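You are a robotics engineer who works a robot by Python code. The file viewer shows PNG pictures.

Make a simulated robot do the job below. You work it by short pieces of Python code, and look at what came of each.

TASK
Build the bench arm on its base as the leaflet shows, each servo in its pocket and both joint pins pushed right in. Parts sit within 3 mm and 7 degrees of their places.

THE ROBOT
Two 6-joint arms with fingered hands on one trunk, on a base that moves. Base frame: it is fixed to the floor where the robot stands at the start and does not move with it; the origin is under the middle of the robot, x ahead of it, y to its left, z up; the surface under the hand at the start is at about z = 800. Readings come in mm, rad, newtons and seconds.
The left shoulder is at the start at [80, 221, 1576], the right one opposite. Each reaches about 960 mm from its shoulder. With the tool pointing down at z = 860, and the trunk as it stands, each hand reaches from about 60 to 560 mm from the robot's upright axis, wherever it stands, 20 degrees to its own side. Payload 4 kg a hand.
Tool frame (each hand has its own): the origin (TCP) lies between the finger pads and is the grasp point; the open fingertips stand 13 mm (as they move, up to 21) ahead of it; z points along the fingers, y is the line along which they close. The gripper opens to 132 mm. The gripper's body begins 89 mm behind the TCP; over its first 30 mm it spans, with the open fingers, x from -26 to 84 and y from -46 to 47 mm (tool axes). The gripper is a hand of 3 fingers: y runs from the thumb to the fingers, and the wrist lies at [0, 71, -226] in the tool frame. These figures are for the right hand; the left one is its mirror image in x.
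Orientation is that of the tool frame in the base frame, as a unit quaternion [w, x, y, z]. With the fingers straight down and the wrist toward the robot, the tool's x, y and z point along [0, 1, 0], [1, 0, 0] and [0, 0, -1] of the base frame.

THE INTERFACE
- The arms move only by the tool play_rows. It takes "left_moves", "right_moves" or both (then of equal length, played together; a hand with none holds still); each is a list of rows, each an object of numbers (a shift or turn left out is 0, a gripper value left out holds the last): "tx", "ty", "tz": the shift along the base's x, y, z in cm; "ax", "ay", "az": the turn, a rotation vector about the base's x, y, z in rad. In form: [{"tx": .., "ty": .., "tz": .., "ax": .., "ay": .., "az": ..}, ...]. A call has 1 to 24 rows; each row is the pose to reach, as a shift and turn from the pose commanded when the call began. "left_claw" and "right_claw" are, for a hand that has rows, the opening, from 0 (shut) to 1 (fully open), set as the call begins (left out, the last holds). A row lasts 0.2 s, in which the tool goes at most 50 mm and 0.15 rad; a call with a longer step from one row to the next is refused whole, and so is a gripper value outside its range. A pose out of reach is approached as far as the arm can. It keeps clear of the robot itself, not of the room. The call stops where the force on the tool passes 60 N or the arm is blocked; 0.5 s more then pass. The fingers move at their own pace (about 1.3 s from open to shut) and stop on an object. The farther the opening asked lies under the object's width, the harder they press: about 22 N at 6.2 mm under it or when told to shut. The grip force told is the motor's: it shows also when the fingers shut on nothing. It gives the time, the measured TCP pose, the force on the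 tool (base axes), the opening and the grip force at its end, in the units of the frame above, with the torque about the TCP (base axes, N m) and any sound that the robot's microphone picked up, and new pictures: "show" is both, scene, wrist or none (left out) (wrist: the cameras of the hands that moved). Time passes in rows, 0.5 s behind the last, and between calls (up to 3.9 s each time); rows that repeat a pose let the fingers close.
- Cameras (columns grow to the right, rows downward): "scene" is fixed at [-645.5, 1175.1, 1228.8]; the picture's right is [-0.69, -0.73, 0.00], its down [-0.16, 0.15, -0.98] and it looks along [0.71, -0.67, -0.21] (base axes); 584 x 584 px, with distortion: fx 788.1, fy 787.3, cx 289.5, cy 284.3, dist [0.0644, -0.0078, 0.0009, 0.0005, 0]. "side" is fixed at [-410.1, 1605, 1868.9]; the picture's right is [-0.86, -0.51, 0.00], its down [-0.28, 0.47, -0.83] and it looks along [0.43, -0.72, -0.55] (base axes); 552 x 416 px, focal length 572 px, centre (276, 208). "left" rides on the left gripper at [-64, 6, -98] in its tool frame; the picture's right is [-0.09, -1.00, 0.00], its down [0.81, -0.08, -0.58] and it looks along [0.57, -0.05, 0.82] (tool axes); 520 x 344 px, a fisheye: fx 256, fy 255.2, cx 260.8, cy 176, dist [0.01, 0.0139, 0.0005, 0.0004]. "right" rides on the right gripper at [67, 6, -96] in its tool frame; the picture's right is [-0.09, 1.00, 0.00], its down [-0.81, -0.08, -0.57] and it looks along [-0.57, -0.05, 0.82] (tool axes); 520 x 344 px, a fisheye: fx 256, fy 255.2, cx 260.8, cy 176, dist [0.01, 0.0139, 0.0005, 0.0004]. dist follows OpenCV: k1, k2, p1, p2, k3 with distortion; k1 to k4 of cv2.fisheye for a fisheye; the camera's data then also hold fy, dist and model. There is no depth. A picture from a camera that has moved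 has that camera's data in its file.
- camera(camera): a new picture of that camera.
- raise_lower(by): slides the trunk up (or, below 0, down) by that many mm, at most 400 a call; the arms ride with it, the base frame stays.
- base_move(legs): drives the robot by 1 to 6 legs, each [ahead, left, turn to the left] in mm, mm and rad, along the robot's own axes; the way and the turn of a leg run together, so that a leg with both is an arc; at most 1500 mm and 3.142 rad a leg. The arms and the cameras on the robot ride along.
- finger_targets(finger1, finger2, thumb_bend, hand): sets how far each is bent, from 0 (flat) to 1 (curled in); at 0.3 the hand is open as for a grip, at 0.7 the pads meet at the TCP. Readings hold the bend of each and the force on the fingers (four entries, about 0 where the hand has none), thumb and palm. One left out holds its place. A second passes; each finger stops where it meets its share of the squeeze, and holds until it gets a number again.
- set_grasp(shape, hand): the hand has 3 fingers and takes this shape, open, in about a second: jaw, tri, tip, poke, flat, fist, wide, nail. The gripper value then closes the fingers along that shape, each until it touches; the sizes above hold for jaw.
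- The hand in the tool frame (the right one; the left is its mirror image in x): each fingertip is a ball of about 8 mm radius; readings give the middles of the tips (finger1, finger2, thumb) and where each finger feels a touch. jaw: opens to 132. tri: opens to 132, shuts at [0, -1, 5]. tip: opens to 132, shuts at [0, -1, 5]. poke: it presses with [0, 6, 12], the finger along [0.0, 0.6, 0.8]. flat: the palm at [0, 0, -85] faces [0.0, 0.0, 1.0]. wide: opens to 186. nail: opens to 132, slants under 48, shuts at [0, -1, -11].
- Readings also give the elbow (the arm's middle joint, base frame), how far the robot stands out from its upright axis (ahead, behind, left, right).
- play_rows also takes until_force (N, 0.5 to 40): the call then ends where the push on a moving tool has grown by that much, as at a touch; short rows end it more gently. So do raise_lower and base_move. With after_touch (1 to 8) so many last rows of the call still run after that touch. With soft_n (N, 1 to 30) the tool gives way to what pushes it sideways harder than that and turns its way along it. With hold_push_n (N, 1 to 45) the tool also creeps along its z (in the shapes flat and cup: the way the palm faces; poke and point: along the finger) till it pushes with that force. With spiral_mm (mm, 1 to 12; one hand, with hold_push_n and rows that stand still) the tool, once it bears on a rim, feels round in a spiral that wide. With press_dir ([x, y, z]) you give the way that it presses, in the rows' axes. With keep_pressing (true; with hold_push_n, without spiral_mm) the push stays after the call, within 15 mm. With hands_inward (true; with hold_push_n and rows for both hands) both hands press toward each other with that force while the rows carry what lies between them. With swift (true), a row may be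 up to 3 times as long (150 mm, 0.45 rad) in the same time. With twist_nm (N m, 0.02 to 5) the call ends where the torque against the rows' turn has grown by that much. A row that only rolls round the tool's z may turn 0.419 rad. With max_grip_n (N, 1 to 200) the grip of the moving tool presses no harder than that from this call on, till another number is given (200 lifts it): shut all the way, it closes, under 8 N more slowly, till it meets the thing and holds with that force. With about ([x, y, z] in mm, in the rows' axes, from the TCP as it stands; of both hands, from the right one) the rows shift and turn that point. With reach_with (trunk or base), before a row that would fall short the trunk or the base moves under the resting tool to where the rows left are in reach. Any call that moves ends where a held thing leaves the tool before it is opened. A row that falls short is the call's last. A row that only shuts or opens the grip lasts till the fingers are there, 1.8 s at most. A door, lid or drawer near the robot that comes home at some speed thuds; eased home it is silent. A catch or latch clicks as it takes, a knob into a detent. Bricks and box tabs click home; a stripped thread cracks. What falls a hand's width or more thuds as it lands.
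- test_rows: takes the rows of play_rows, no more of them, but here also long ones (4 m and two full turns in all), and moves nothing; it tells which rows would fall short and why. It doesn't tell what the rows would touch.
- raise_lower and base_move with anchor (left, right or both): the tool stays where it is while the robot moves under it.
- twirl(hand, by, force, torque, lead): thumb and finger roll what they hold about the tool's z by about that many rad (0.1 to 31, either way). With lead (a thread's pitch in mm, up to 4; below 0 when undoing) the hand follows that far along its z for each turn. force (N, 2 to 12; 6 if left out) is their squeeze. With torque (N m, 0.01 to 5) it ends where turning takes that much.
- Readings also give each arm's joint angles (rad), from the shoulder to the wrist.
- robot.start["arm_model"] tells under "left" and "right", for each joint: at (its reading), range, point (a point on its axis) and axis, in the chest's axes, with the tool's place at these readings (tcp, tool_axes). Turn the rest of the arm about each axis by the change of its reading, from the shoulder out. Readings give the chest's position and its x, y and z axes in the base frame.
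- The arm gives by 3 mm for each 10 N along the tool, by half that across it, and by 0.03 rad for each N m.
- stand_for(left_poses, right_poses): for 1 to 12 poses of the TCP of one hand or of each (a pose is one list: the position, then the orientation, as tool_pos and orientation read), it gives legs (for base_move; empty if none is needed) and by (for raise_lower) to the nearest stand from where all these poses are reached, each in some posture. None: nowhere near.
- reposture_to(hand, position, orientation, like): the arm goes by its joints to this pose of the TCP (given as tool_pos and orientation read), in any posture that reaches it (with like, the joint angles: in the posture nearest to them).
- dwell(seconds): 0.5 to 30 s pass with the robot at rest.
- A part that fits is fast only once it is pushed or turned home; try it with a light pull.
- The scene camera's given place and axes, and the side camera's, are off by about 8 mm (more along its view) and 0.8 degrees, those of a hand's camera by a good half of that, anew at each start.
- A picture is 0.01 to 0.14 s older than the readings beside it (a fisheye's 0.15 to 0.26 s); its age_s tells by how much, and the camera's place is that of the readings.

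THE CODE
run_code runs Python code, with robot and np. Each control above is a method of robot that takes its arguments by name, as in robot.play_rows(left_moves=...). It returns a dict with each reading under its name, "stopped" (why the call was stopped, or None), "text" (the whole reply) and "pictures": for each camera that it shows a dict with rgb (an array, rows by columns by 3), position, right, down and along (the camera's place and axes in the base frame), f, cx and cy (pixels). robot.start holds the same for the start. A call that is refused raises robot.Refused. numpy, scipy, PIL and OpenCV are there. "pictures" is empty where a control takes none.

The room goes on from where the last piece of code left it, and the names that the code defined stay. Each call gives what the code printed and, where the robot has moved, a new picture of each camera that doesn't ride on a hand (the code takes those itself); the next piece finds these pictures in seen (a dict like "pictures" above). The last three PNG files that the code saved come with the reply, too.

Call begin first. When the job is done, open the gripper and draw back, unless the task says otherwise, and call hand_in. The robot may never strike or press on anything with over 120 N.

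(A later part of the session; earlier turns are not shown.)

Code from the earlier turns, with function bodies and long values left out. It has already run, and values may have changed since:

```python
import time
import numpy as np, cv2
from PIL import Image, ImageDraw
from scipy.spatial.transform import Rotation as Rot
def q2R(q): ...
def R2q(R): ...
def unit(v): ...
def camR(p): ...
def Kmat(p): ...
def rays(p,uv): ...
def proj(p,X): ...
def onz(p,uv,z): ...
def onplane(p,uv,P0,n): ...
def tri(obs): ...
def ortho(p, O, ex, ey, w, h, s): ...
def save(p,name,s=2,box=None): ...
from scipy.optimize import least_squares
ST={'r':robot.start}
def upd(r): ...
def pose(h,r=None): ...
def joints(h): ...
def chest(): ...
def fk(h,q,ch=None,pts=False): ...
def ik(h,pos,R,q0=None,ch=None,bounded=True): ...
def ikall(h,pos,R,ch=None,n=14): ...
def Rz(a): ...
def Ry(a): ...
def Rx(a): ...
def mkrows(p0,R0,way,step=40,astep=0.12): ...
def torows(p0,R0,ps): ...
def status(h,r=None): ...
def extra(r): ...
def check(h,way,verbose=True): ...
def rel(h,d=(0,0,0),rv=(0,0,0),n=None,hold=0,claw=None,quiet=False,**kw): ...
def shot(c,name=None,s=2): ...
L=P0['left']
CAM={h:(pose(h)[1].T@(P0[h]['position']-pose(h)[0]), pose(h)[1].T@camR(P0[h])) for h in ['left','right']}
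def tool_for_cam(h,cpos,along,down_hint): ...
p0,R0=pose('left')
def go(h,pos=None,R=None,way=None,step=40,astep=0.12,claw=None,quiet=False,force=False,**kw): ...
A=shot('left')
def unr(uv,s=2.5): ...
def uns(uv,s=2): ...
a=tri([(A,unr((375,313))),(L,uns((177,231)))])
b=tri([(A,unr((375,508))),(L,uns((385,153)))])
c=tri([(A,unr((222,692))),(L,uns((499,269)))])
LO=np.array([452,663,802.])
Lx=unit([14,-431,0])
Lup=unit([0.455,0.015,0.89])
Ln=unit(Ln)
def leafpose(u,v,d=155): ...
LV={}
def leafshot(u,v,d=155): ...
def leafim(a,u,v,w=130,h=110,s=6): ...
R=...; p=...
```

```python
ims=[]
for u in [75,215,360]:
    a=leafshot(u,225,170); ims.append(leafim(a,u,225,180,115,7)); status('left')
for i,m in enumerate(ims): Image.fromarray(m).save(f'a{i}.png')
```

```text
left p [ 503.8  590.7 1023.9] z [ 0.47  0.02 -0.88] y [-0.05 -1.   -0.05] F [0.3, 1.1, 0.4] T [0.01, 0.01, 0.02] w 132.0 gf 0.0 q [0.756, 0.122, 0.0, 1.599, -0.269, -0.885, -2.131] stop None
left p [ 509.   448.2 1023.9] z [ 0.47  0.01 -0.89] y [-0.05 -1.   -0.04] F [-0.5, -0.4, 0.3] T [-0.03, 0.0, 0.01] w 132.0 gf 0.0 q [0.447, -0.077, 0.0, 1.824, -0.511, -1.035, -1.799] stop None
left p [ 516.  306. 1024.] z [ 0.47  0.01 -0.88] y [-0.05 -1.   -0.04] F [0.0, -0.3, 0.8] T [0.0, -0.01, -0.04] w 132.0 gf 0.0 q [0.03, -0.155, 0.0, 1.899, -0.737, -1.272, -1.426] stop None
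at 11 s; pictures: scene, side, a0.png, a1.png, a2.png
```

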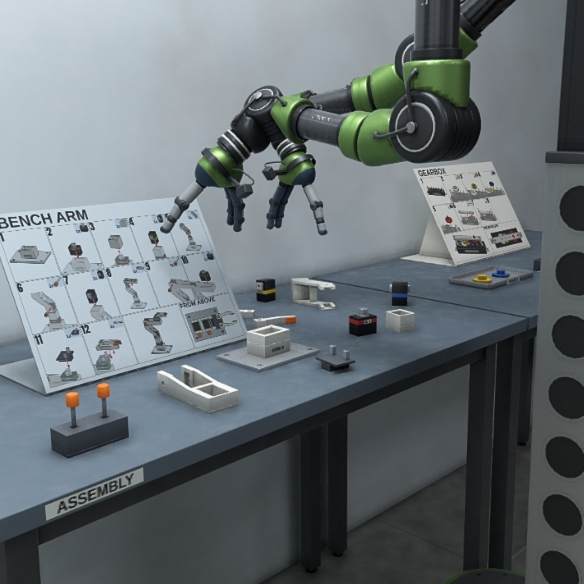

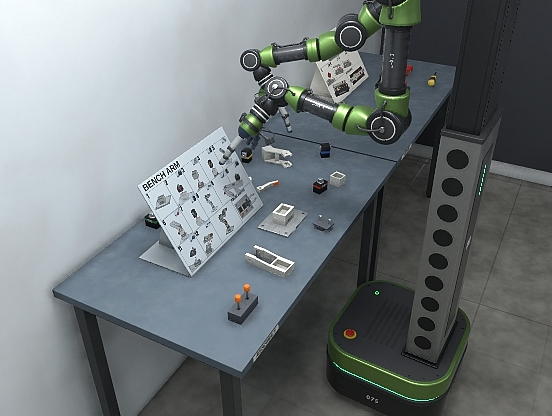

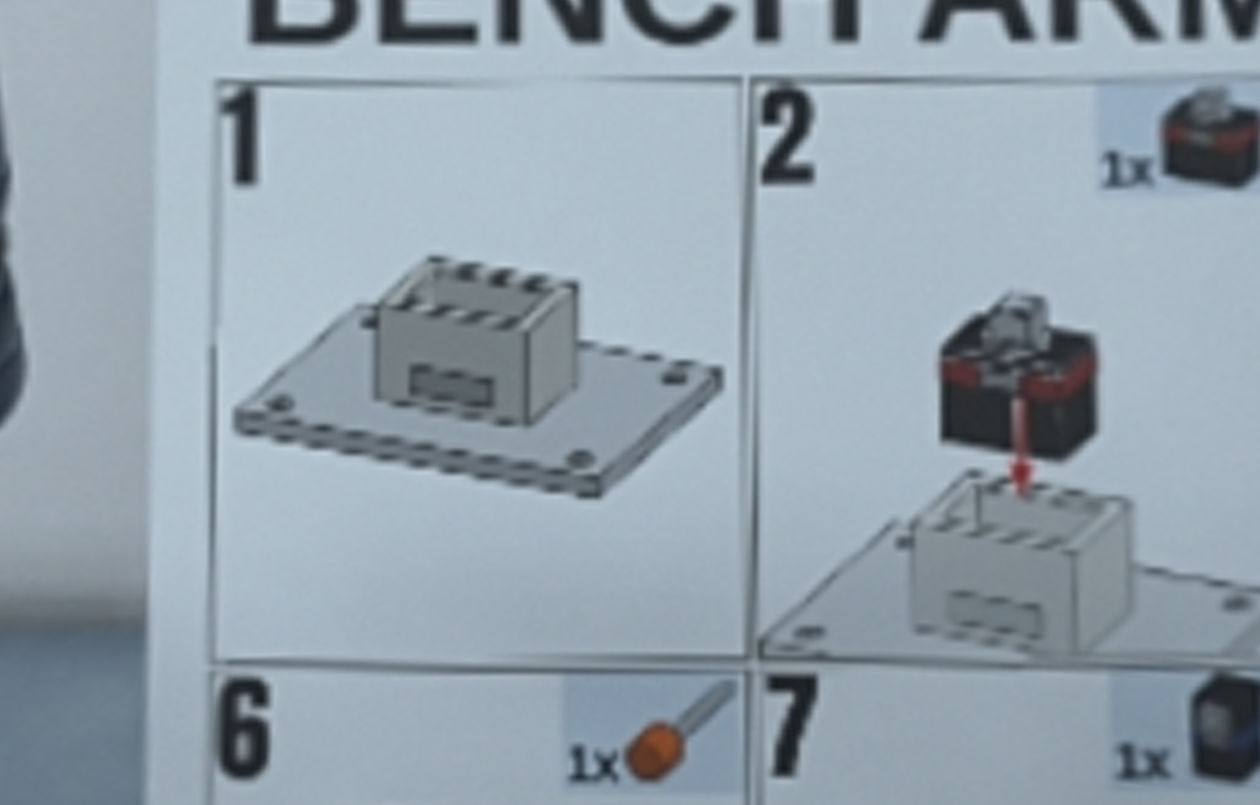

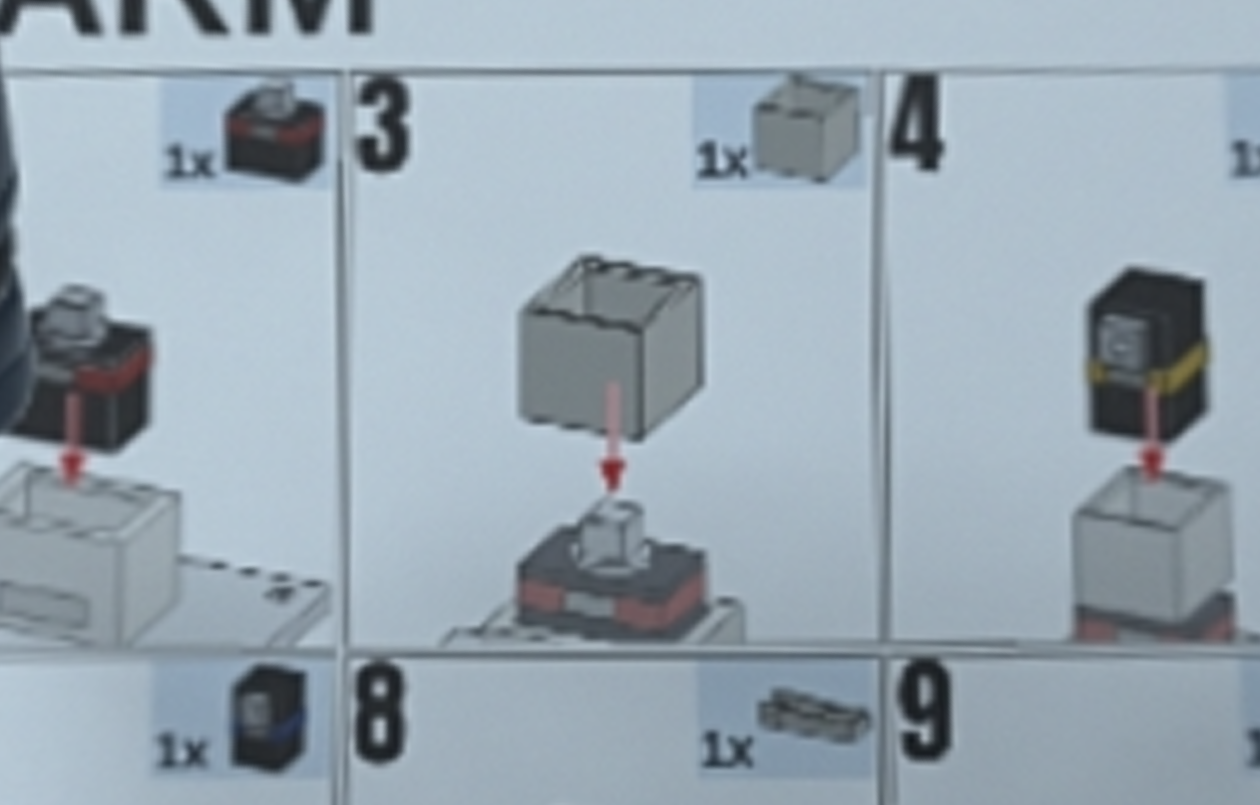

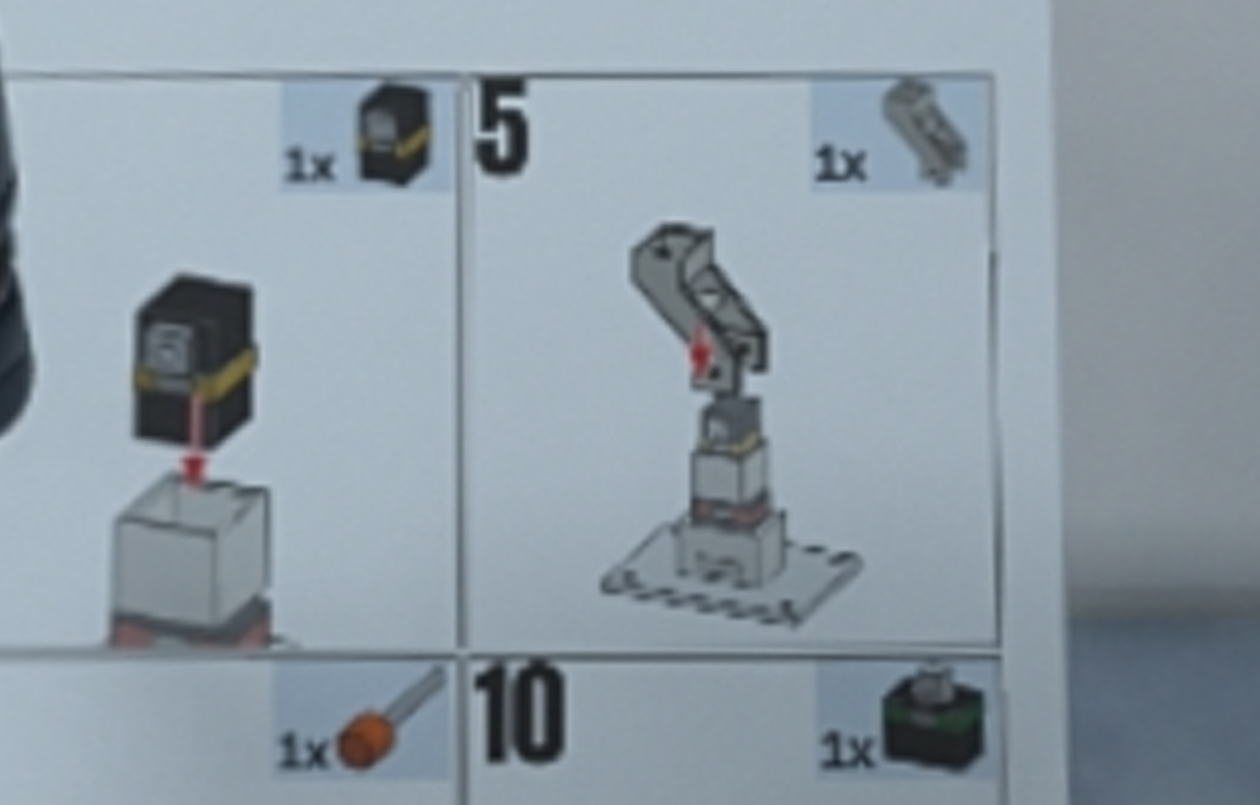

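```python
ims=[]
for u in [345,215,85]:
    a=leafshot(u,140,160); ims.append(leafim(a,u,140,180,105,7))
for i,m in enumerate(ims[::-1]): Image.fromarray(m).save(f'a{i}.png')
```

```text
at 17 s; pictures: scene, side, a0.png, a1.png, a2.png
```

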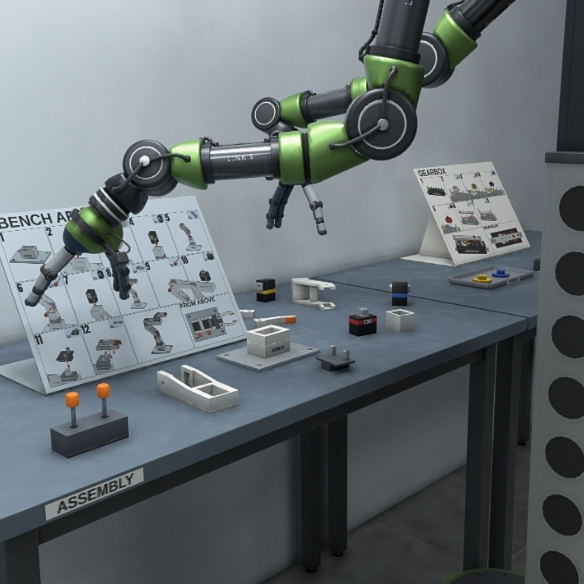

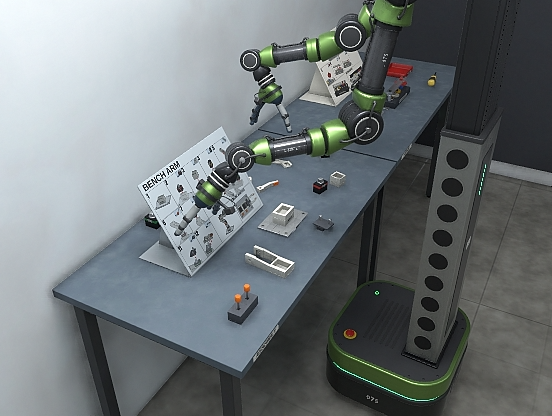

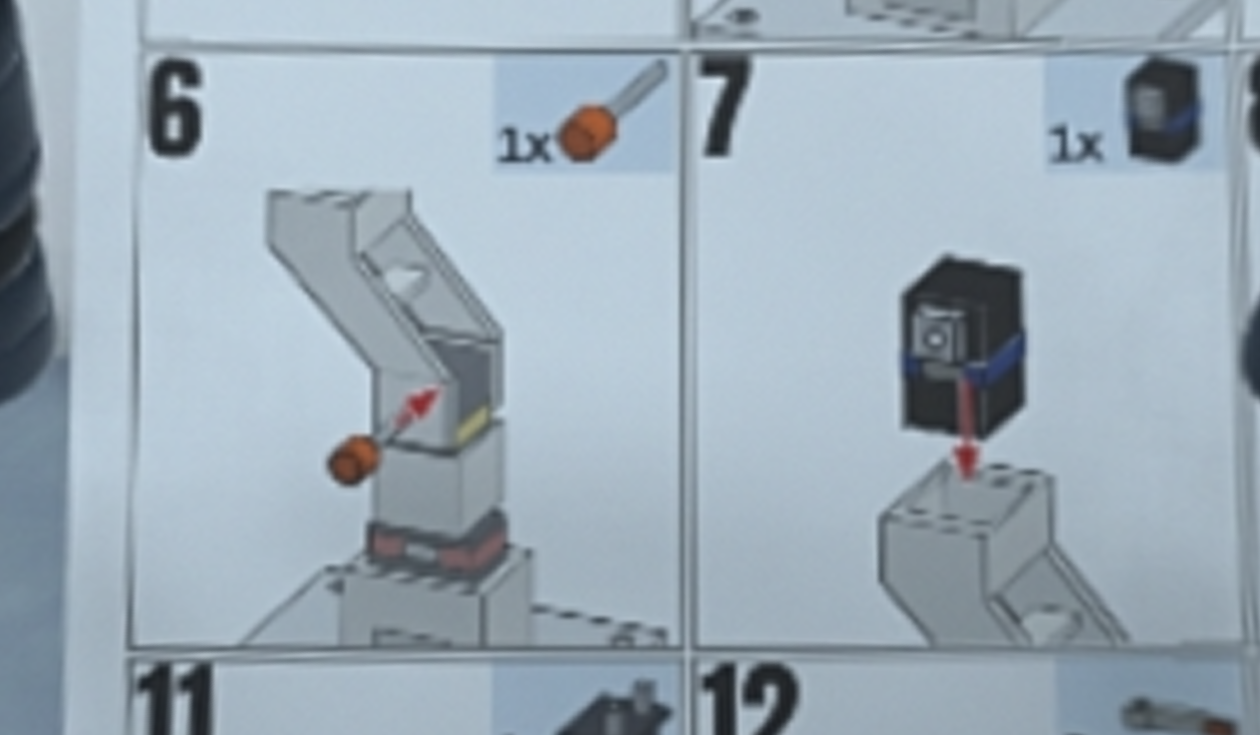

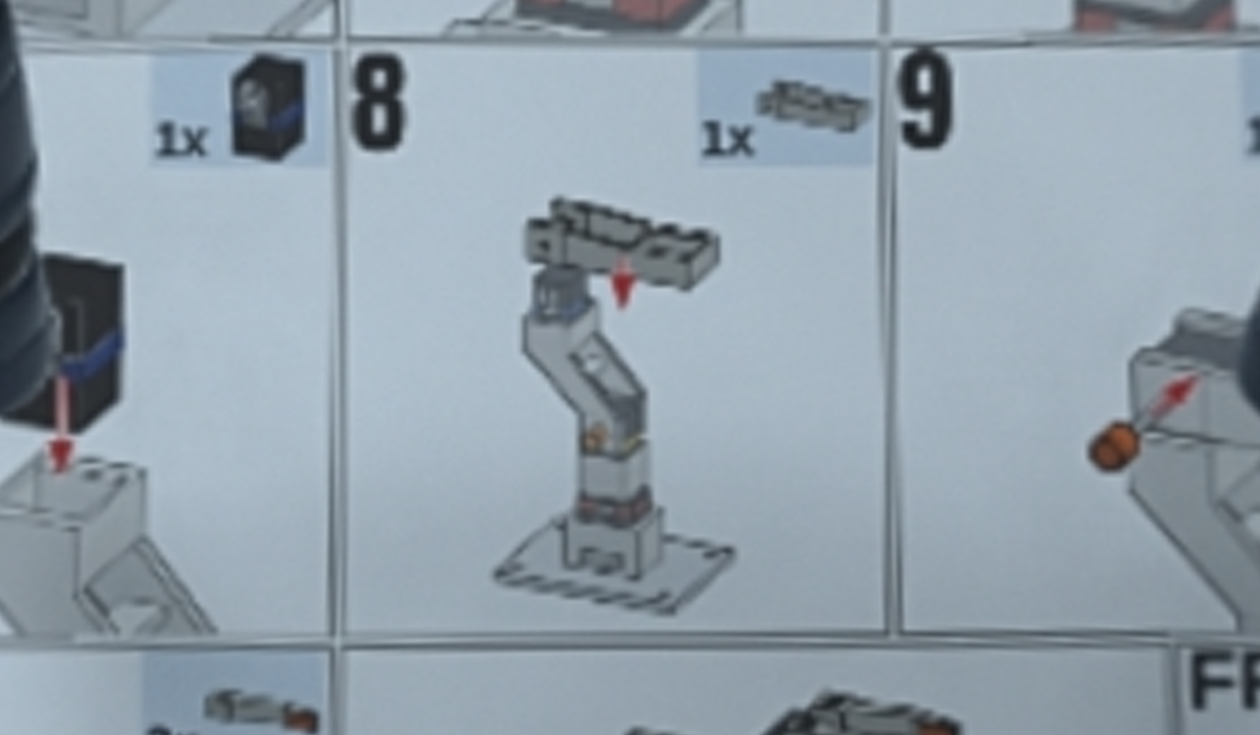

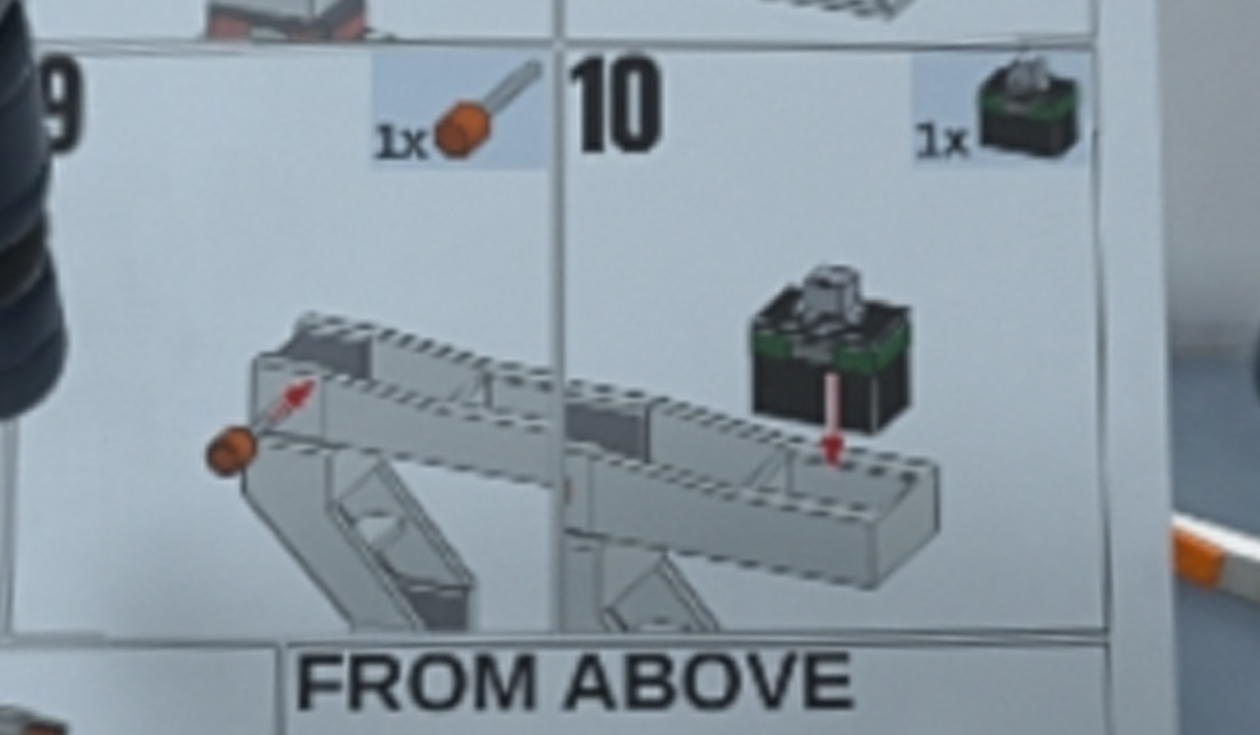

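```python
ims=[]
for u in [85,235,355]:
    a=leafshot(u,80,160); ims.append(leafim(a,u,58,180,105,7)); status('left')
for i,m in enumerate(ims): Image.fromarray(m).save(f'a{i}.png')
```

```text
left p [448.9 577.5 890.9] z [ 0.47  0.02 -0.88] y [-0.04 -1.   -0.04] F [-0.1, -0.6, 0.4] T [0.03, 0.0, 0.0] w 132.0 gf 0.0 q [0.831, 0.051, 0.0, 1.293, -0.321, -0.51, -2.066] stop None
left p [451.2 428.9 890. ] z [ 0.47  0.02 -0.88] y [-0.05 -1.   -0.05] F [0.6, 0.2, 0.2] T [-0.01, 0.0, 0.01] w 132.0 gf 0.0 q [0.473, -0.187, 0.0, 1.538, -0.688, -0.686, -1.538] stop None
left p [459.2 306.8 890.9] z [ 0.47  0.02 -0.89] y [-0.05 -1.   -0.05] F [0.2, 0.5, -0.3] T [-0.02, 0.0, -0.03] w 132.0 gf 0.0 q [0.045, -0.251, 0.0, 1.593, -0.871, -0.979, -1.127] stop None
at 22 s; pictures: scene, side, a0.png, a1.png, a2.png
```

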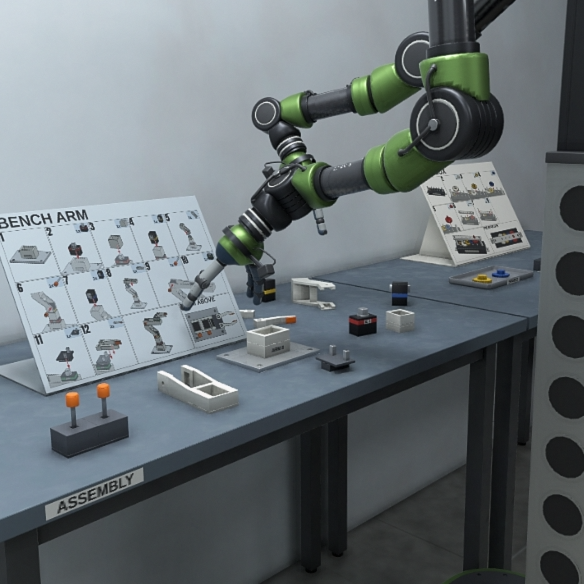

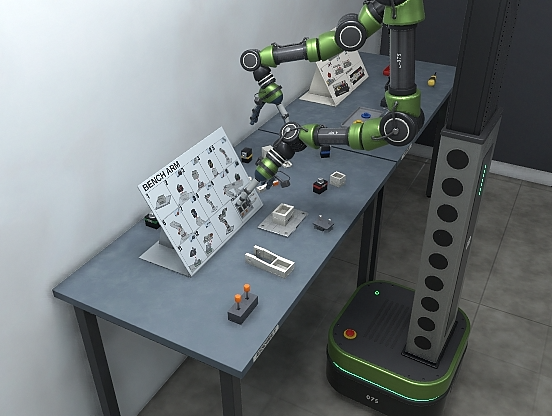

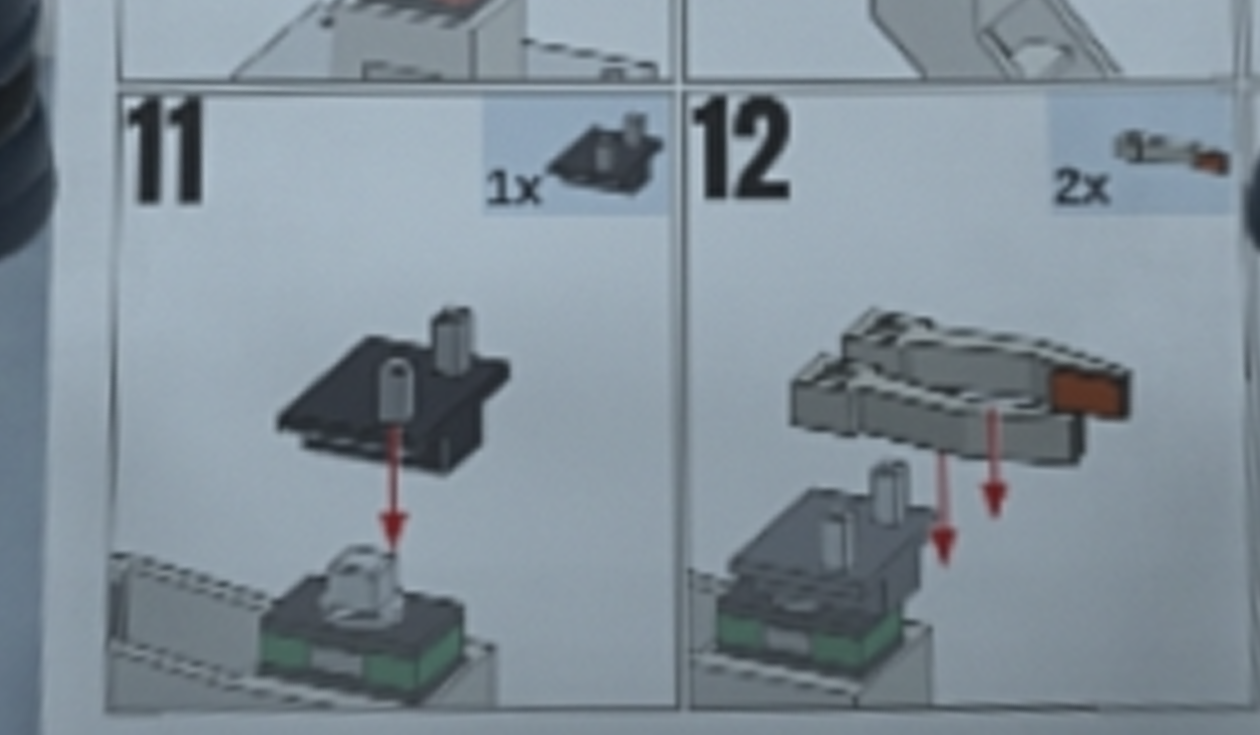

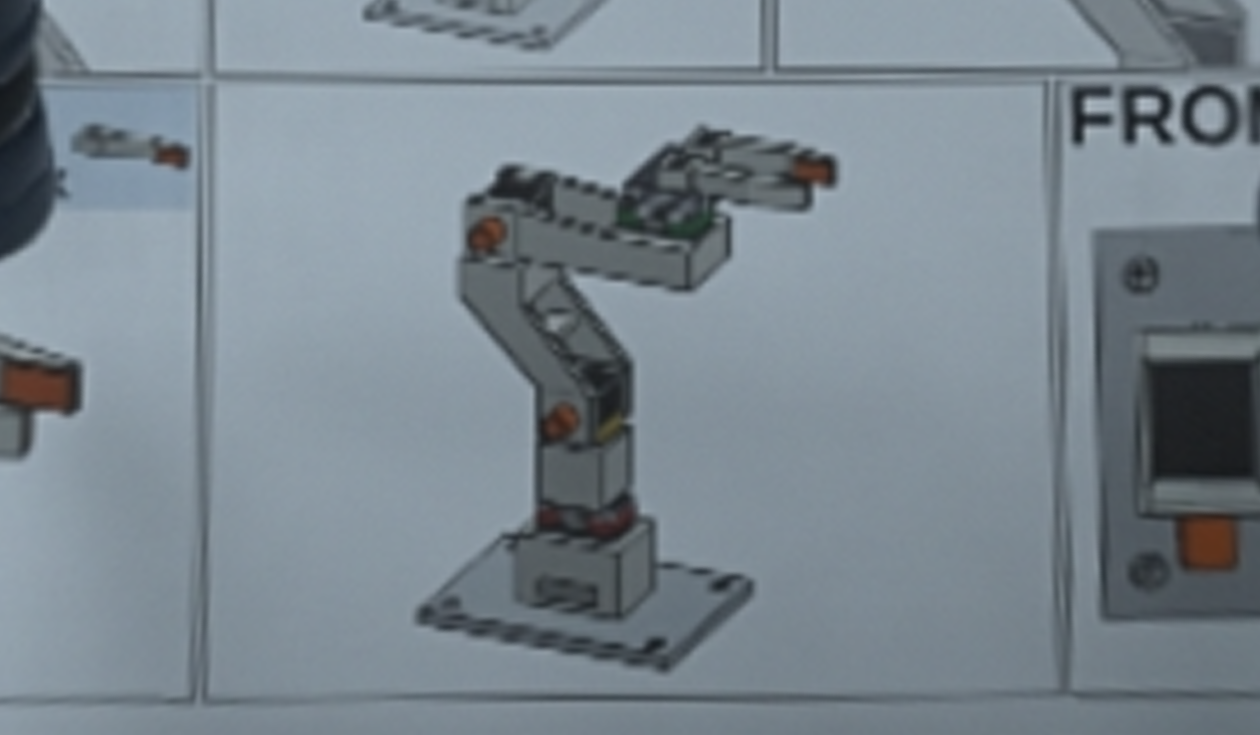

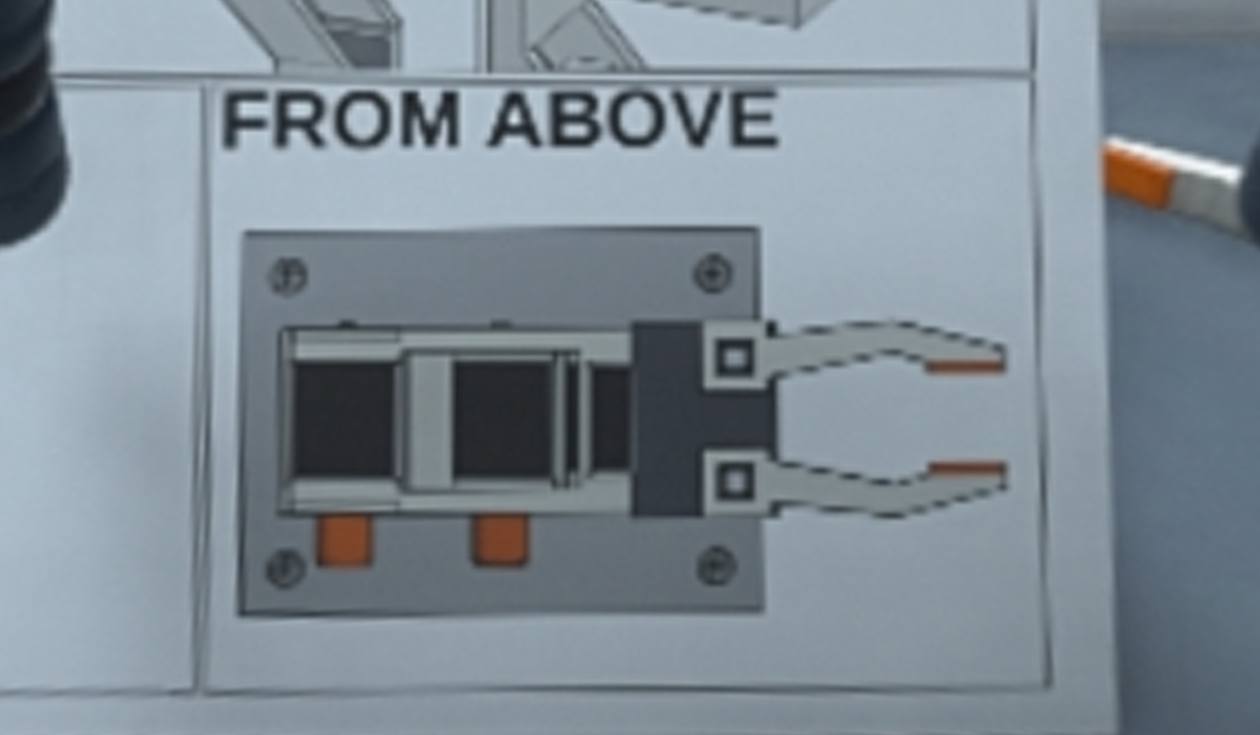

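```python
src3=r'''
def hand_spheres(h,p,R,w=132):
    y=w/2+8; s=1 if h=='right' else -1
    S=[]
    for x in (12,-12):
        S+=[(x,y,5,9),(x,y*0.85+10,-15,11),(x,y*0.7+20,-35,13),(x,y*0.35+28,-62,13),(x,35,-90,14)]
    S+=[(0,-y,4,9),(0,-y*0.85-10,-15,11),(0,-y*0.7-20,-35,14),(0,-y*0.35-28,-62,14),(0,-35,-90,15)]
    S+=[(0,0,-120,46),(67*s,6,-100,24),(50*s,6,-125,25),(0,25,-160,45),(0,50,-195,45),(0,71,-226,50)]
    S=np.array(S,float); return S[:,:3]@R.T+p, S[:,3]
def arm_spheres(h,q,w=132,ch=None):
    p,R,P=fk(h,q,ch,pts=True); C,r=hand_spheres(h,p,R,w)
    ex=[P[3]+(P[5]-P[3])*t for t in np.linspace(0,1,8)]; er=[72,58,55,50,45,45,45,52]
    ex+=[P[1]+(P[3]-P[1])*t for t in np.linspace(0.2,0.85,5)]; er+=[60]*5
    return np.vstack([C,ex]),np.r_[r,er]
def boxd(C,O,Rb,half):
    d=np.abs((C-O)@Rb)-half
    return np.linalg.norm(np.maximum(d,0),axis=1)+np.minimum(d.max(1),0)
OBS={}
def clearance(h,q,w=132,skip=(),ch=None,other=True):
    C,r=arm_spheres(h,q,w,ch); out={}
    for k,(O,Rb,half) in OBS.items():
        if k in skip: continue
        out[k]=float((boxd(C,np.array(O,float),Rb,np.array(half,float))-r).min())
    if other:
        o='left' if h=='right' else 'right'; C2,r2=arm_spheres(o,joints(o),ST['r'][o+'_gripper_width'])
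        out['other']=float((np.linalg.norm(C[:,None]-C2[None],axis=2)-r[:,None]-r2[None]).min())
    return out
def check(h,way,verbose=True,w=None,skip=(),start=None):
    if start is None: (p0,R0),q=pose(h),joints(h)
    else: p0,R0,q=start
    ps=mkrows(p0,R0,way,25,0.1); worst=9; we=0; cl={}
    w=ST['r'][h+'_gripper_width'] if w is None else w
    for p,R in ps:
        q,e,m=ik(h,p,R,q); worst=min(worst,m); we=max(we,e)
        for k,v in clearance(h,q,w,skip).items(): cl[k]=min(cl.get(k,1e9),v)
    ST['cl']=cl
    if verbose: print('check',h,'err',round(we,1),'margin',round(worst,2),'q',q,{k:round(v) for k,v in cl.items() if v<60})
    return we,worst,q
'''
open('lib3.py','w').write(src3); exec(src3)
Rl=np.array([Lx,Lup,np.cross(Lx,Lup)]).T
OBS['leaf']=(LO+Lx*205+Lup*150-Ln*5,Rl,(215,152,5))
OBS['table']=((470,0,780),Rz(2.5),(305,900,20))
OBS['parts']=((330,350,830),np.eye(3),(130,420,32))
OBS['wall']=((830,0,1000),Rz(2.5),(50,2000,1000))
def viewpose(h,T,d,yaw,pitch,roll):
    # camera looks at T from d; yaw about z, pitch below the level, roll about the view
    al=Rz(yaw)@np.array([np.cos(np.radians(pitch)),0,-np.sin(np.radians(pitch))])
    up=Rz(yaw)@np.array([np.sin(np.radians(pitch)),0,np.cos(np.radians(pitch))])
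    dh=Rot.from_rotvec(al*np.radians(roll)).as_matrix()@up
    return tool_for_cam(h,np.array(T,float)-al*d,al,dh)
T=LO+Lx*205+Lup*140
cands=[(230,0,28,0),(230,0,28,35),(230,-15,35,70),(240,-25,40,45),(240,-30,30,0),(230,-20,15,-10),(230,0,10,-20),(240,15,25,-30),(240,25,35,0),(240,15,50,20),(250,0,58,0),(300,0,35,10)]
st=(*pose('left'),joints('left'))
calL=[]
for c in cands:
    pr=viewpose('left',T,*c); e,m,q=check('left',[pr],start=st)
    if e<1 and m>0.05 and min(ST['cl'].values())>12: calL.append(pr); st=(*pr,q); print('  ok',c)
```

```text
check left err 0.0 margin 0.71 q [ 0.63 -0.25  0.    1.85 -0.39 -0.82 -1.97] {'leaf': 37, 'parts': 17}
  ok (230, 0, 28, 0)
check left err 0.0 margin 0.71 q [ 0.51 -0.37  0.    1.78 -1.23 -0.38 -1.54] {'parts': 60}
  ok (230, 0, 28, 35)
check left err 51.4 margin 0.0 q [ 0.54 -0.36  0.    1.7  -2.86 -0.18 -0.49] {'parts': 58}
check left err 46.5 margin 0.0 q [ 0.61 -0.29  0.    1.8  -0.18 -0.21 -3.  ] {}
check left err 5.5 margin 0.0 q [ 0.89 -0.05  0.    1.7   0.33 -0.88 -3.  ] {}
check left err 0.0 margin 0.09 q [ 1.   -0.1   0.    1.58  0.56 -0.77 -2.91] {}
  ok (230, -20, 15, -10)
check left err 0.0 margin 0.21 q [ 0.91 -0.26  0.    1.68  0.25 -0.64 -2.23] {'parts': 49}
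  ok (230, 0, 10, -20)
check left err 0.0 margin 0.69 q [ 0.68 -0.25  0.    1.88 -0.22 -1.18 -1.52] {'parts': 52}
  ok (240, 15, 25, -30)
check left err 0.0 margin 0.58 q [ 0.31 -0.17  0.    1.87 -0.75 -1.43 -1.4 ] {}
  ok (240, 25, 35, 0)
check left err 0.0 margin 0.59 q [ 0.29 -0.07  0.    1.82 -0.84 -1.35 -1.94] {}
  ok (240, 15, 50, 20)
check left err 0.0 margin 0.49 q [ 0.43  0.09  0.    1.77 -0.61 -1.52 -2.18] {}
  ok (250, 0, 58, 0)
check left err 0.0 margin 0.48 q [ 0.65 -0.36  0.    2.09 -0.43 -0.9  -2.2 ] {}
  ok (300, 0, 35, 10)
at 22 s; pictures: none, as the robot has not moved
```

```python
def still(h,name=None,s=2):
    upd(robot.dwell(seconds=0.6)); return shot(h,name,s)
CL=list(LV.values())
for pr in calL:
    go('left',*pr,quiet=True); CL.append(still('left'))
status('left')
def sheet(ps,name,cols=3,s=1):
    ims=[p['rgb'] if isinstance(p,dict) else p for p in ps]
    H=max(i.shape[0] for i in ims);W=max(i.shape[1] for i in ims); rows=(len(ims)+cols-1)//cols
    o=np.zeros((rows*H,cols*W,3),np.uint8)
    for k,i in enumerate(ims): o[k//cols*H:k//cols*H+i.shape[0],k%cols*W:k%cols*W+i.shape[1]]=i
    save(o,name,s)
sheet(CL[-9:],'a')
for p in CL[-9:]:
    tp,tR=p['tool']; print(tR.T@(p['position']-tp), Rot.from_matrix((tR.T@camR(p))@CAM['left'][1].T).as_rotvec(degrees=True))
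```

```text
left p [ 367.5  460.1 1030.4] z [ 0.35  0.11 -0.93] y [-0.18 -0.97 -0.18] F [-0.2, -0.1, -0.3] T [-0.01, 0.0, 0.03] w 132.0 gf 0.0 q [0.646, -0.368, 0.0, 2.101, -0.438, -0.899, -2.183] stop None
[-64.3    5.35 -97.55] [0.09 0.03 0.06]
[-63.56   4.54 -97.45] [-0.01  0.13 -0.01]
[-64.59   4.36 -97.25] [ 0.12  0.16 -0.04]
[-63.7    5.47 -98.13] [ 0.07 -0.11  0.06]
[-63.32   6.66 -97.77] [-0.14  0.02  0.11]
[-65.25   5.28 -98.45] [ 0.02  0.12 -0.06]
[-64.65   4.65 -96.28] [0.07 0.21 0.09]
[-63.35   5.26 -99.54] [ 0.07 -0.01  0.17]
[-63.64   5.09 -97.88] [-0.1  -0.03  0.18]
at 41 s; pictures: scene, side, a.png
```

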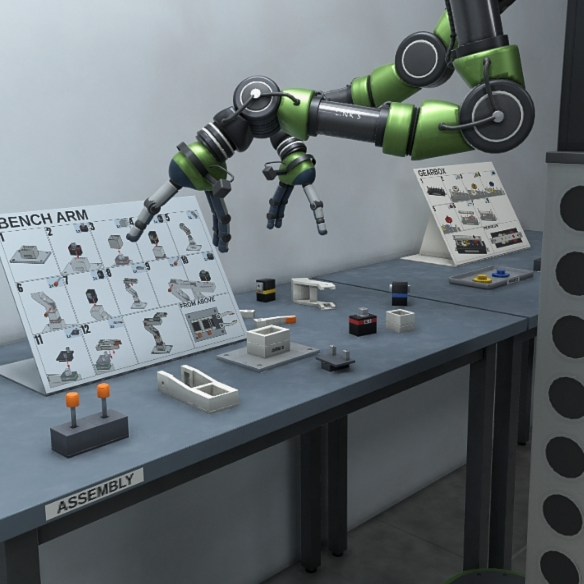

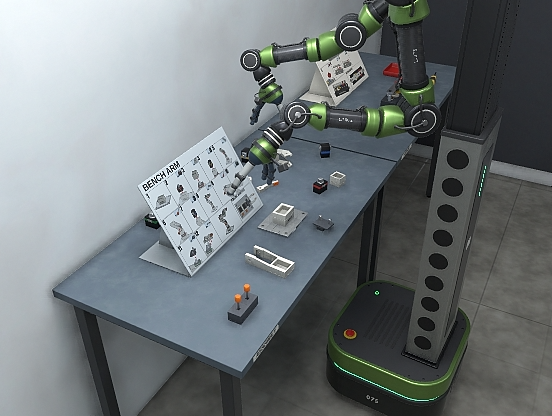

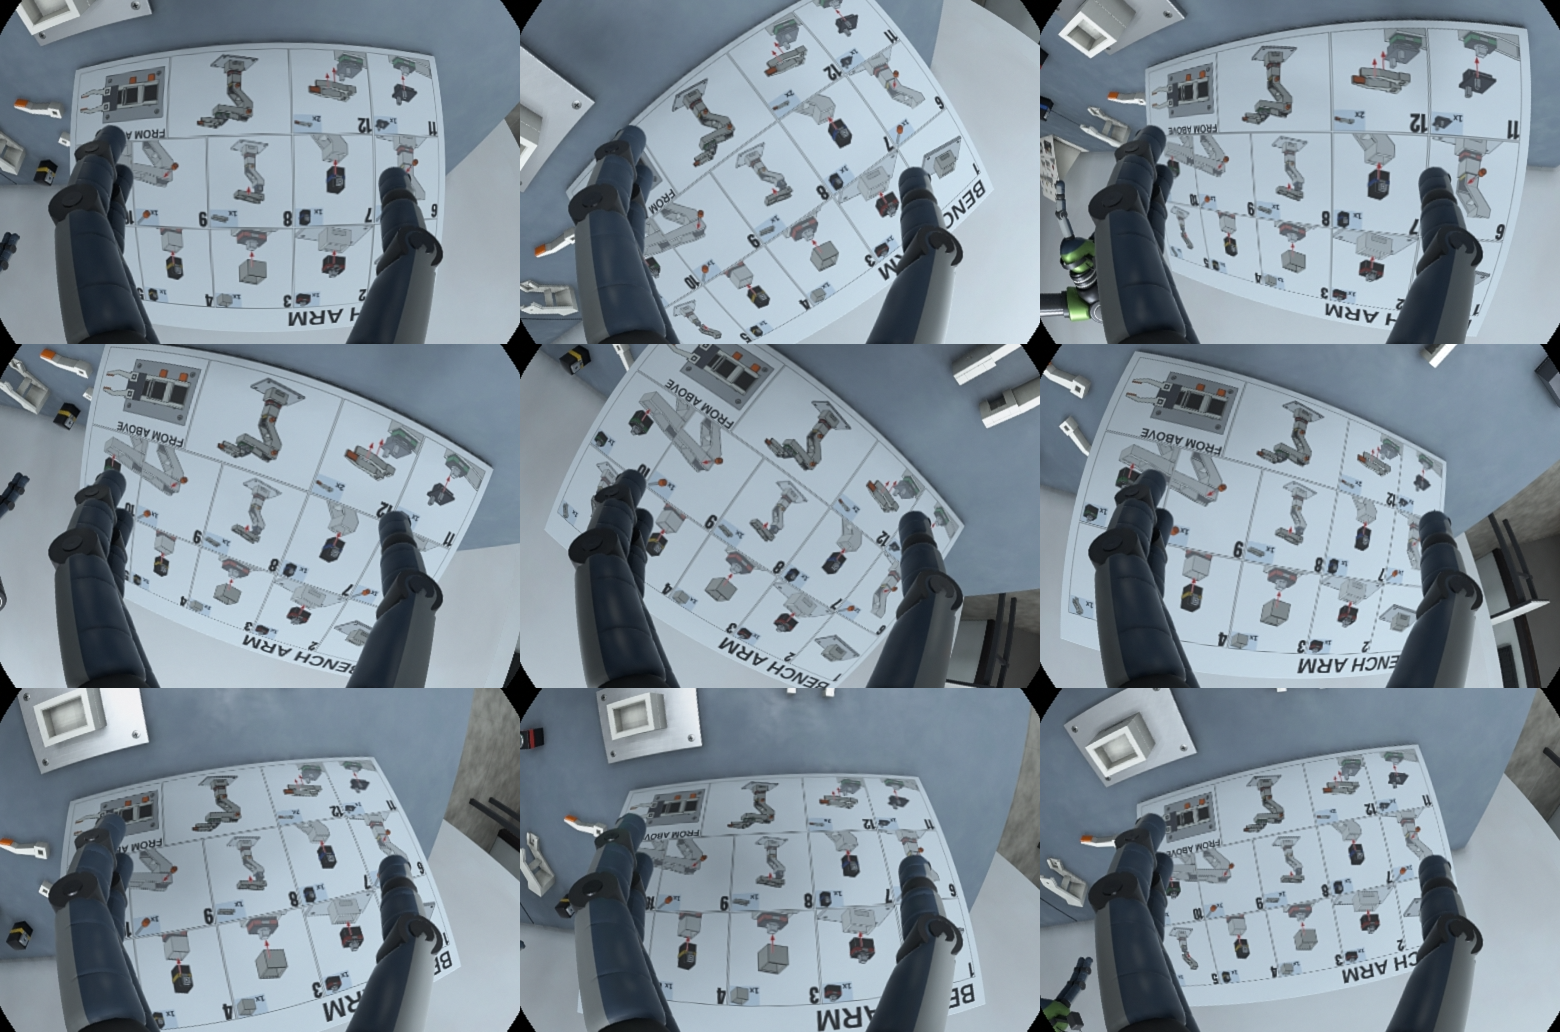

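```python
def fingermask(h):
    m=np.full((344,520),255,np.uint8)
    pl=np.array([(40,344),(45,195),(85,115),(130,115),(138,200),(170,344)]); pr=np.array([(335,344),(368,160),(420,160),(450,250),(445,344)])
    for q in (pl,pr):
        if h=='right': q=np.c_[519-q[:,0],q[:,1]-14]; q[q[:,1]>=330,1]=344
        cv2.fillPoly(m,[q.astype(np.int32)],0)
    yy,xx=np.mgrid[:344,:520]; m[np.hypot(xx-260,yy-176)>270]=0
    m[:4]=0;m[-4:]=0;m[:,:4]=0;m[:,-4:]=0
    return m
sc=1.6; OO=LO+Lx*(-10)+Lup*310
def feats(p):
    im=cv2.cvtColor(ortho(p,OO,Lx,-Lup,440,320,sc),cv2.COLOR_RGB2GRAY)
    pm=dict(p); pm['rgb']=fingermask(p['cam']); mk=ortho(pm,OO,Lx,-Lup,440,320,sc); mk=cv2.erode((mk>250).astype(np.uint8)*255,np.ones((15,15)))
    k,d=cv2.SIFT_create(contrastThreshold=0.02).detectAndCompute(im,mk)
    xy=np.array([a.pt for a in k])-0.25; X=OO+np.outer(xy[:,0]/sc,Lx)-np.outer(xy[:,1]/sc,Lup)
    return xy,d,proj(p,X)
def pairs(F):
    out=[]
    for i in range(len(F)):
        for j in range(i+1,len(F)):
            mm=cv2.BFMatcher().knnMatch(F[i][1],F[j][1],k=2)
            g=[(a.queryIdx,a.trainIdx) for a,b in mm if a.distance<0.7*b.distance and np.linalg.norm(F[i][0][a.queryIdx]-F[j][0][a.trainIdx])<30*sc]
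            if len(g)<15: continue
            g=np.array(g); H,ok=cv2.findHomography(F[i][0][g[:,0]],F[j][0][g[:,1]],cv2.RANSAC,1.2)
            if H is None or ok.sum()<12: continue
            g=g[ok[:,0]>0]
            if len(g)>40: g=g[np.random.RandomState(0).choice(len(g),40,replace=False)]
            out.append((i,j,F[i][2][g[:,0]],F[j][2][g[:,1]]))
    return out
FL=[feats(p) for p in CL]; PL=pairs(FL); print(len(PL),sum(len(a[2]) for a in PL))
def corr(p,x,per=None):
    R=camR(p); q=dict(p); q['position']=np.array(p['position'])+R@x[:3]; R=R@Rot.from_rotvec(x[3:6]/200).as_matrix()
    if per is not None: q['position']=q['position']+per[:3]; R=Rot.from_rotvec(per[3:6]/200).as_matrix()@R
    q['right'],q['down'],q['along']=R.T
    if len(x)>6: q['f']=p['f']+x[6]; q['fy']=p['fy']+x[6]; q['cx']=p['cx']+x[7]; q['cy']=p['cy']+x[8]
    return q
def fromtool(p):
    q=dict(p); tp,tR=p['tool']; c,Rc=CAM[p['cam']]; q['position']=tp+tR@c; q['right'],q['down'],q['along']=(tR@Rc).T; return q
CAM['left']=(np.array([-64,5.5,-97.8]),CAM['left'][1])
def solve(ps,PP,nint=0):
    def f(x):
        qs=[corr(p,x[3:]) for p in ps]; P=LO+Lx*205+Lup*150+Ln*x[0]; n=unit(Ln+Lx*x[1]/200+Lup*x[2]/200); r=[]
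        for i,j,a,b in PP: r.append((onplane(qs[i],a,P,n)-onplane(qs[j],b,P,n))@np.array([Lx,Lup]).T)
        return np.concatenate(r).ravel()
    s=least_squares(f,np.zeros(9+nint),loss='soft_l1',f_scale=0.7,diff_step=None,x_scale=1.0); print(s.x,np.sqrt(np.mean(f(s.x)**2)),np.sqrt(np.mean(f(s.x*0)**2))); return s.x
xa=solve(CL,PL); xb=solve([fromtool(p) for p in CL],PL); xc=solve(CL,PL,3)
```

```text
153 6120
[-2.25  2.58  9.78  0.74 -4.27 -2.12 -0.44  2.19 -0.15] 1.076944155272796 3.0141265042222236
[-1.16  2.54 10.18  1.05 -5.29 -3.73 -0.58  2.22 -0.51] 0.9175856822672491 3.2223660133756327
[-2.2   2.79  9.92 -0.67 -4.38 -2.17  0.18 -2.18 -0.33  0.01 -6.81 -0.89] 1.0420576231038898 3.0141265042222236
at 41 s; pictures: none, as the robot has not moved
```

```python
from scipy.sparse import lil_matrix
def avgpose(p):
    a=fromtool(p); q=dict(p); q['position']=(a['position']+p['position'])/2
    Ra,Rb=camR(a),camR(p); R=Rot.from_rotvec(Rot.from_matrix(Ra@Rb.T).as_rotvec()/2).as_matrix()@Rb
    q['right'],q['down'],q['along']=R.T; return q
def solve2(ps,PP,x0,nint=0,sig=(0.7,0.5)):
    N=len(ps); k=9+nint
    cr=[(i,j,a,b) for i,j,a,b in PP]
    def f(x):
        qs=[corr(p,x[3:k],x[k+6*i:k+6*i+6]) for i,p in enumerate(ps)]; P=LO+Lx*205+Lup*150+Ln*x[0]; n=unit(Ln+Lx*x[1]/200+Lup*x[2]/200); r=[]
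        for i,j,a,b in cr: r.append((onplane(qs[i],a,P,n)-onplane(qs[j],b,P,n))@np.array([Lx,Lup]).T)
        pr=x[k:].reshape(N,6)/np.repeat(sig,3)
        return np.r_[np.concatenate(r).ravel()/0.8,pr.ravel()]
    M=sum(2*len(a[2]) for a in cr); Sp=lil_matrix((M+6*N,k+6*N),dtype=int); o=0
    for i,j,a,b in cr:
        m=2*len(a); Sp[o:o+m,:k]=1; Sp[o:o+m,k+6*i:k+6*i+6]=1; Sp[o:o+m,k+6*j:k+6*j+6]=1; o+=m
    for i in range(6*N): Sp[M+i,k+i]=1
    x=np.r_[x0,np.zeros(k-len(x0)+6*N)]
    for it in range(4):
        r=f(x); J=np.zeros((len(r),len(x)))
        for c in range(len(x)):
            d=x.copy(); d[c]+=1e-3; J[:,c]=(f(d)-r)/1e-3
        w=1/np.sqrt(1+(r/1.0)**2); w[M:]=1
        x=x-np.linalg.solve(J.T@(J*w[:,None]),J.T@(r*w))
    print(x[:k],'rms',np.sqrt(np.mean((f(x)[:M]*0.8)**2)),'sd',np.sqrt(np.diag(np.linalg.inv(J.T@J)))[:k]); return x
PLs=[(i,j,a[:14],b[:14]) for i,j,a,b in PL]
t=time.time(); x=solve2([fromtool(p) for p in CL],PLs,xb); print(time.time()-t)
per=x[9:].reshape(-1,6)
dc=np.array([np.r_[p['position']-fromtool(p)['position'],200*Rot.from_matrix(camR(p)@camR(fromtool(p)).T).as_rotvec()] for p in CL])
print(np.c_[per,dc]); print(per.std(0),dc.std(0),(per-dc).std(0),(per-dc/2).std(0))
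```

```text
[-1.51  2.03 10.17  1.4  -4.5  -2.95 -0.19  2.09 -0.43] rms 0.2439949268213621 sd [0.85 0.31 0.4  0.71 0.66 0.93 0.39 0.3  0.32]
50.06816363334656
[[-0.19 -0.54 -0.06  0.17 -0.12 -0.13  0.56 -0.43  0.23  0.28 -0.36 -0.06]
 [ 0.15  0.26 -0.3  -0.33  0.17 -0.13  0.62  1.85  0.51 -0.33 -0.51 -0.29]
 [-0.74 -0.8  -0.26  0.35  0.31  0.14 -1.16 -1.46 -0.11  0.67  0.09  0.22]
 [-0.7  -0.43 -0.4  -0.17  0.16 -0.07 -0.78 -0.06  0.22 -0.03 -0.05  0.07]
 [-0.62  0.25  0.91  0.01 -0.39  0.26 -0.18  1.72  2.01  0.04 -0.97  0.34]
 [-0.45  1.28  0.72 -0.    0.32  0.38 -0.26  1.4   1.91  0.52  0.14  0.27]
 [-0.88 -0.46 -0.29 -0.16  0.18 -0.44 -1.58  1.21  0.02  0.07  0.07 -0.45]
 [ 0.74  0.05  0.26 -0.58  0.16 -0.23 -0.56 -0.15  1.41 -0.61 -0.06 -0.24]
 [ 0.49  0.46  0.36 -0.05  0.09  0.17  0.13  1.76  0.42 -0.15  0.01  0.42]
 [ 0.41 -0.23 -0.49  0.2  -0.1   0.3  -0.14  0.18 -0.35  0.37 -0.15 -0.03]
 [ 0.64 -0.11  0.   -0.12  0.07  0.2   0.85  0.62  0.35 -0.21 -0.35 -0.22]
 [-0.31  0.17 -0.38 -0.16 -0.55  0.4   0.3   1.01 -0.92  0.03 -0.56  0.44]
 [ 0.36 -0.07  0.23  0.15  0.08  0.01 -0.02  0.15  0.41  0.32  0.39 -0.09]
 [ 0.27 -0.34 -0.05 -0.26 -0.22 -0.24  0.94 -0.61  0.75 -0.09 -0.38 -0.49]
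 [-0.07  0.29  0.35  0.04 -0.22  0.31 -1.39 -0.27  0.19  0.15 -0.38  0.22]
 [-0.17  0.17 -0.77  0.13  0.02 -0.35 -0.48  1.23 -1.3   0.19 -0.66 -0.47]
 [ 0.44 -0.27  0.17  0.29 -0.21 -0.28  0.75  0.18  1.71  0.2   0.01 -0.6 ]
 [ 0.61  0.31  0.    0.18  0.12 -0.4   0.38  0.31  0.27 -0.1   0.24 -0.68]]
[0.51 0.46 0.42 0.23 0.23 0.27] [0.74 0.9  0.86 0.3  0.34 0.35] [0.6  0.7  0.56 0.18 0.27 0.18] [0.42 0.38 0.24 0.14 0.18 0.15]
at 41 s; pictures: none, as the robot has not moved
```

```python
CAM['right']=(np.array([67,6,-96.]),CAM['right'][1])
pr=viewpose('right',T+np.array([0,-550,0]),300,0,35,0); print(pr[0],pr[1])
p0,R0=pose('right')
wayR=[(np.array([545,-10,975.]),Rz(30)@R0),pr]
check('right',wayR)
pl=(np.array([330,560,1030.]),pose('left')[1]); check('left',[pl])
```

```text
[ 372.68  -89.72 1031.52] [[-0.94 -0.09  0.34]
 [-0.09  1.   -0.  ]
 [-0.34 -0.03 -0.94]]
check right err 47.9 margin 0.0 q [-0.77 -0.23  0.    2.03 -0.82 -1.95 -1.02] {}
check left err 0.0 margin 0.37 q [ 1.   -0.23  0.    1.98 -0.08 -0.83 -2.63] {}
at 41 s; pictures: none, as the robot has not moved
```

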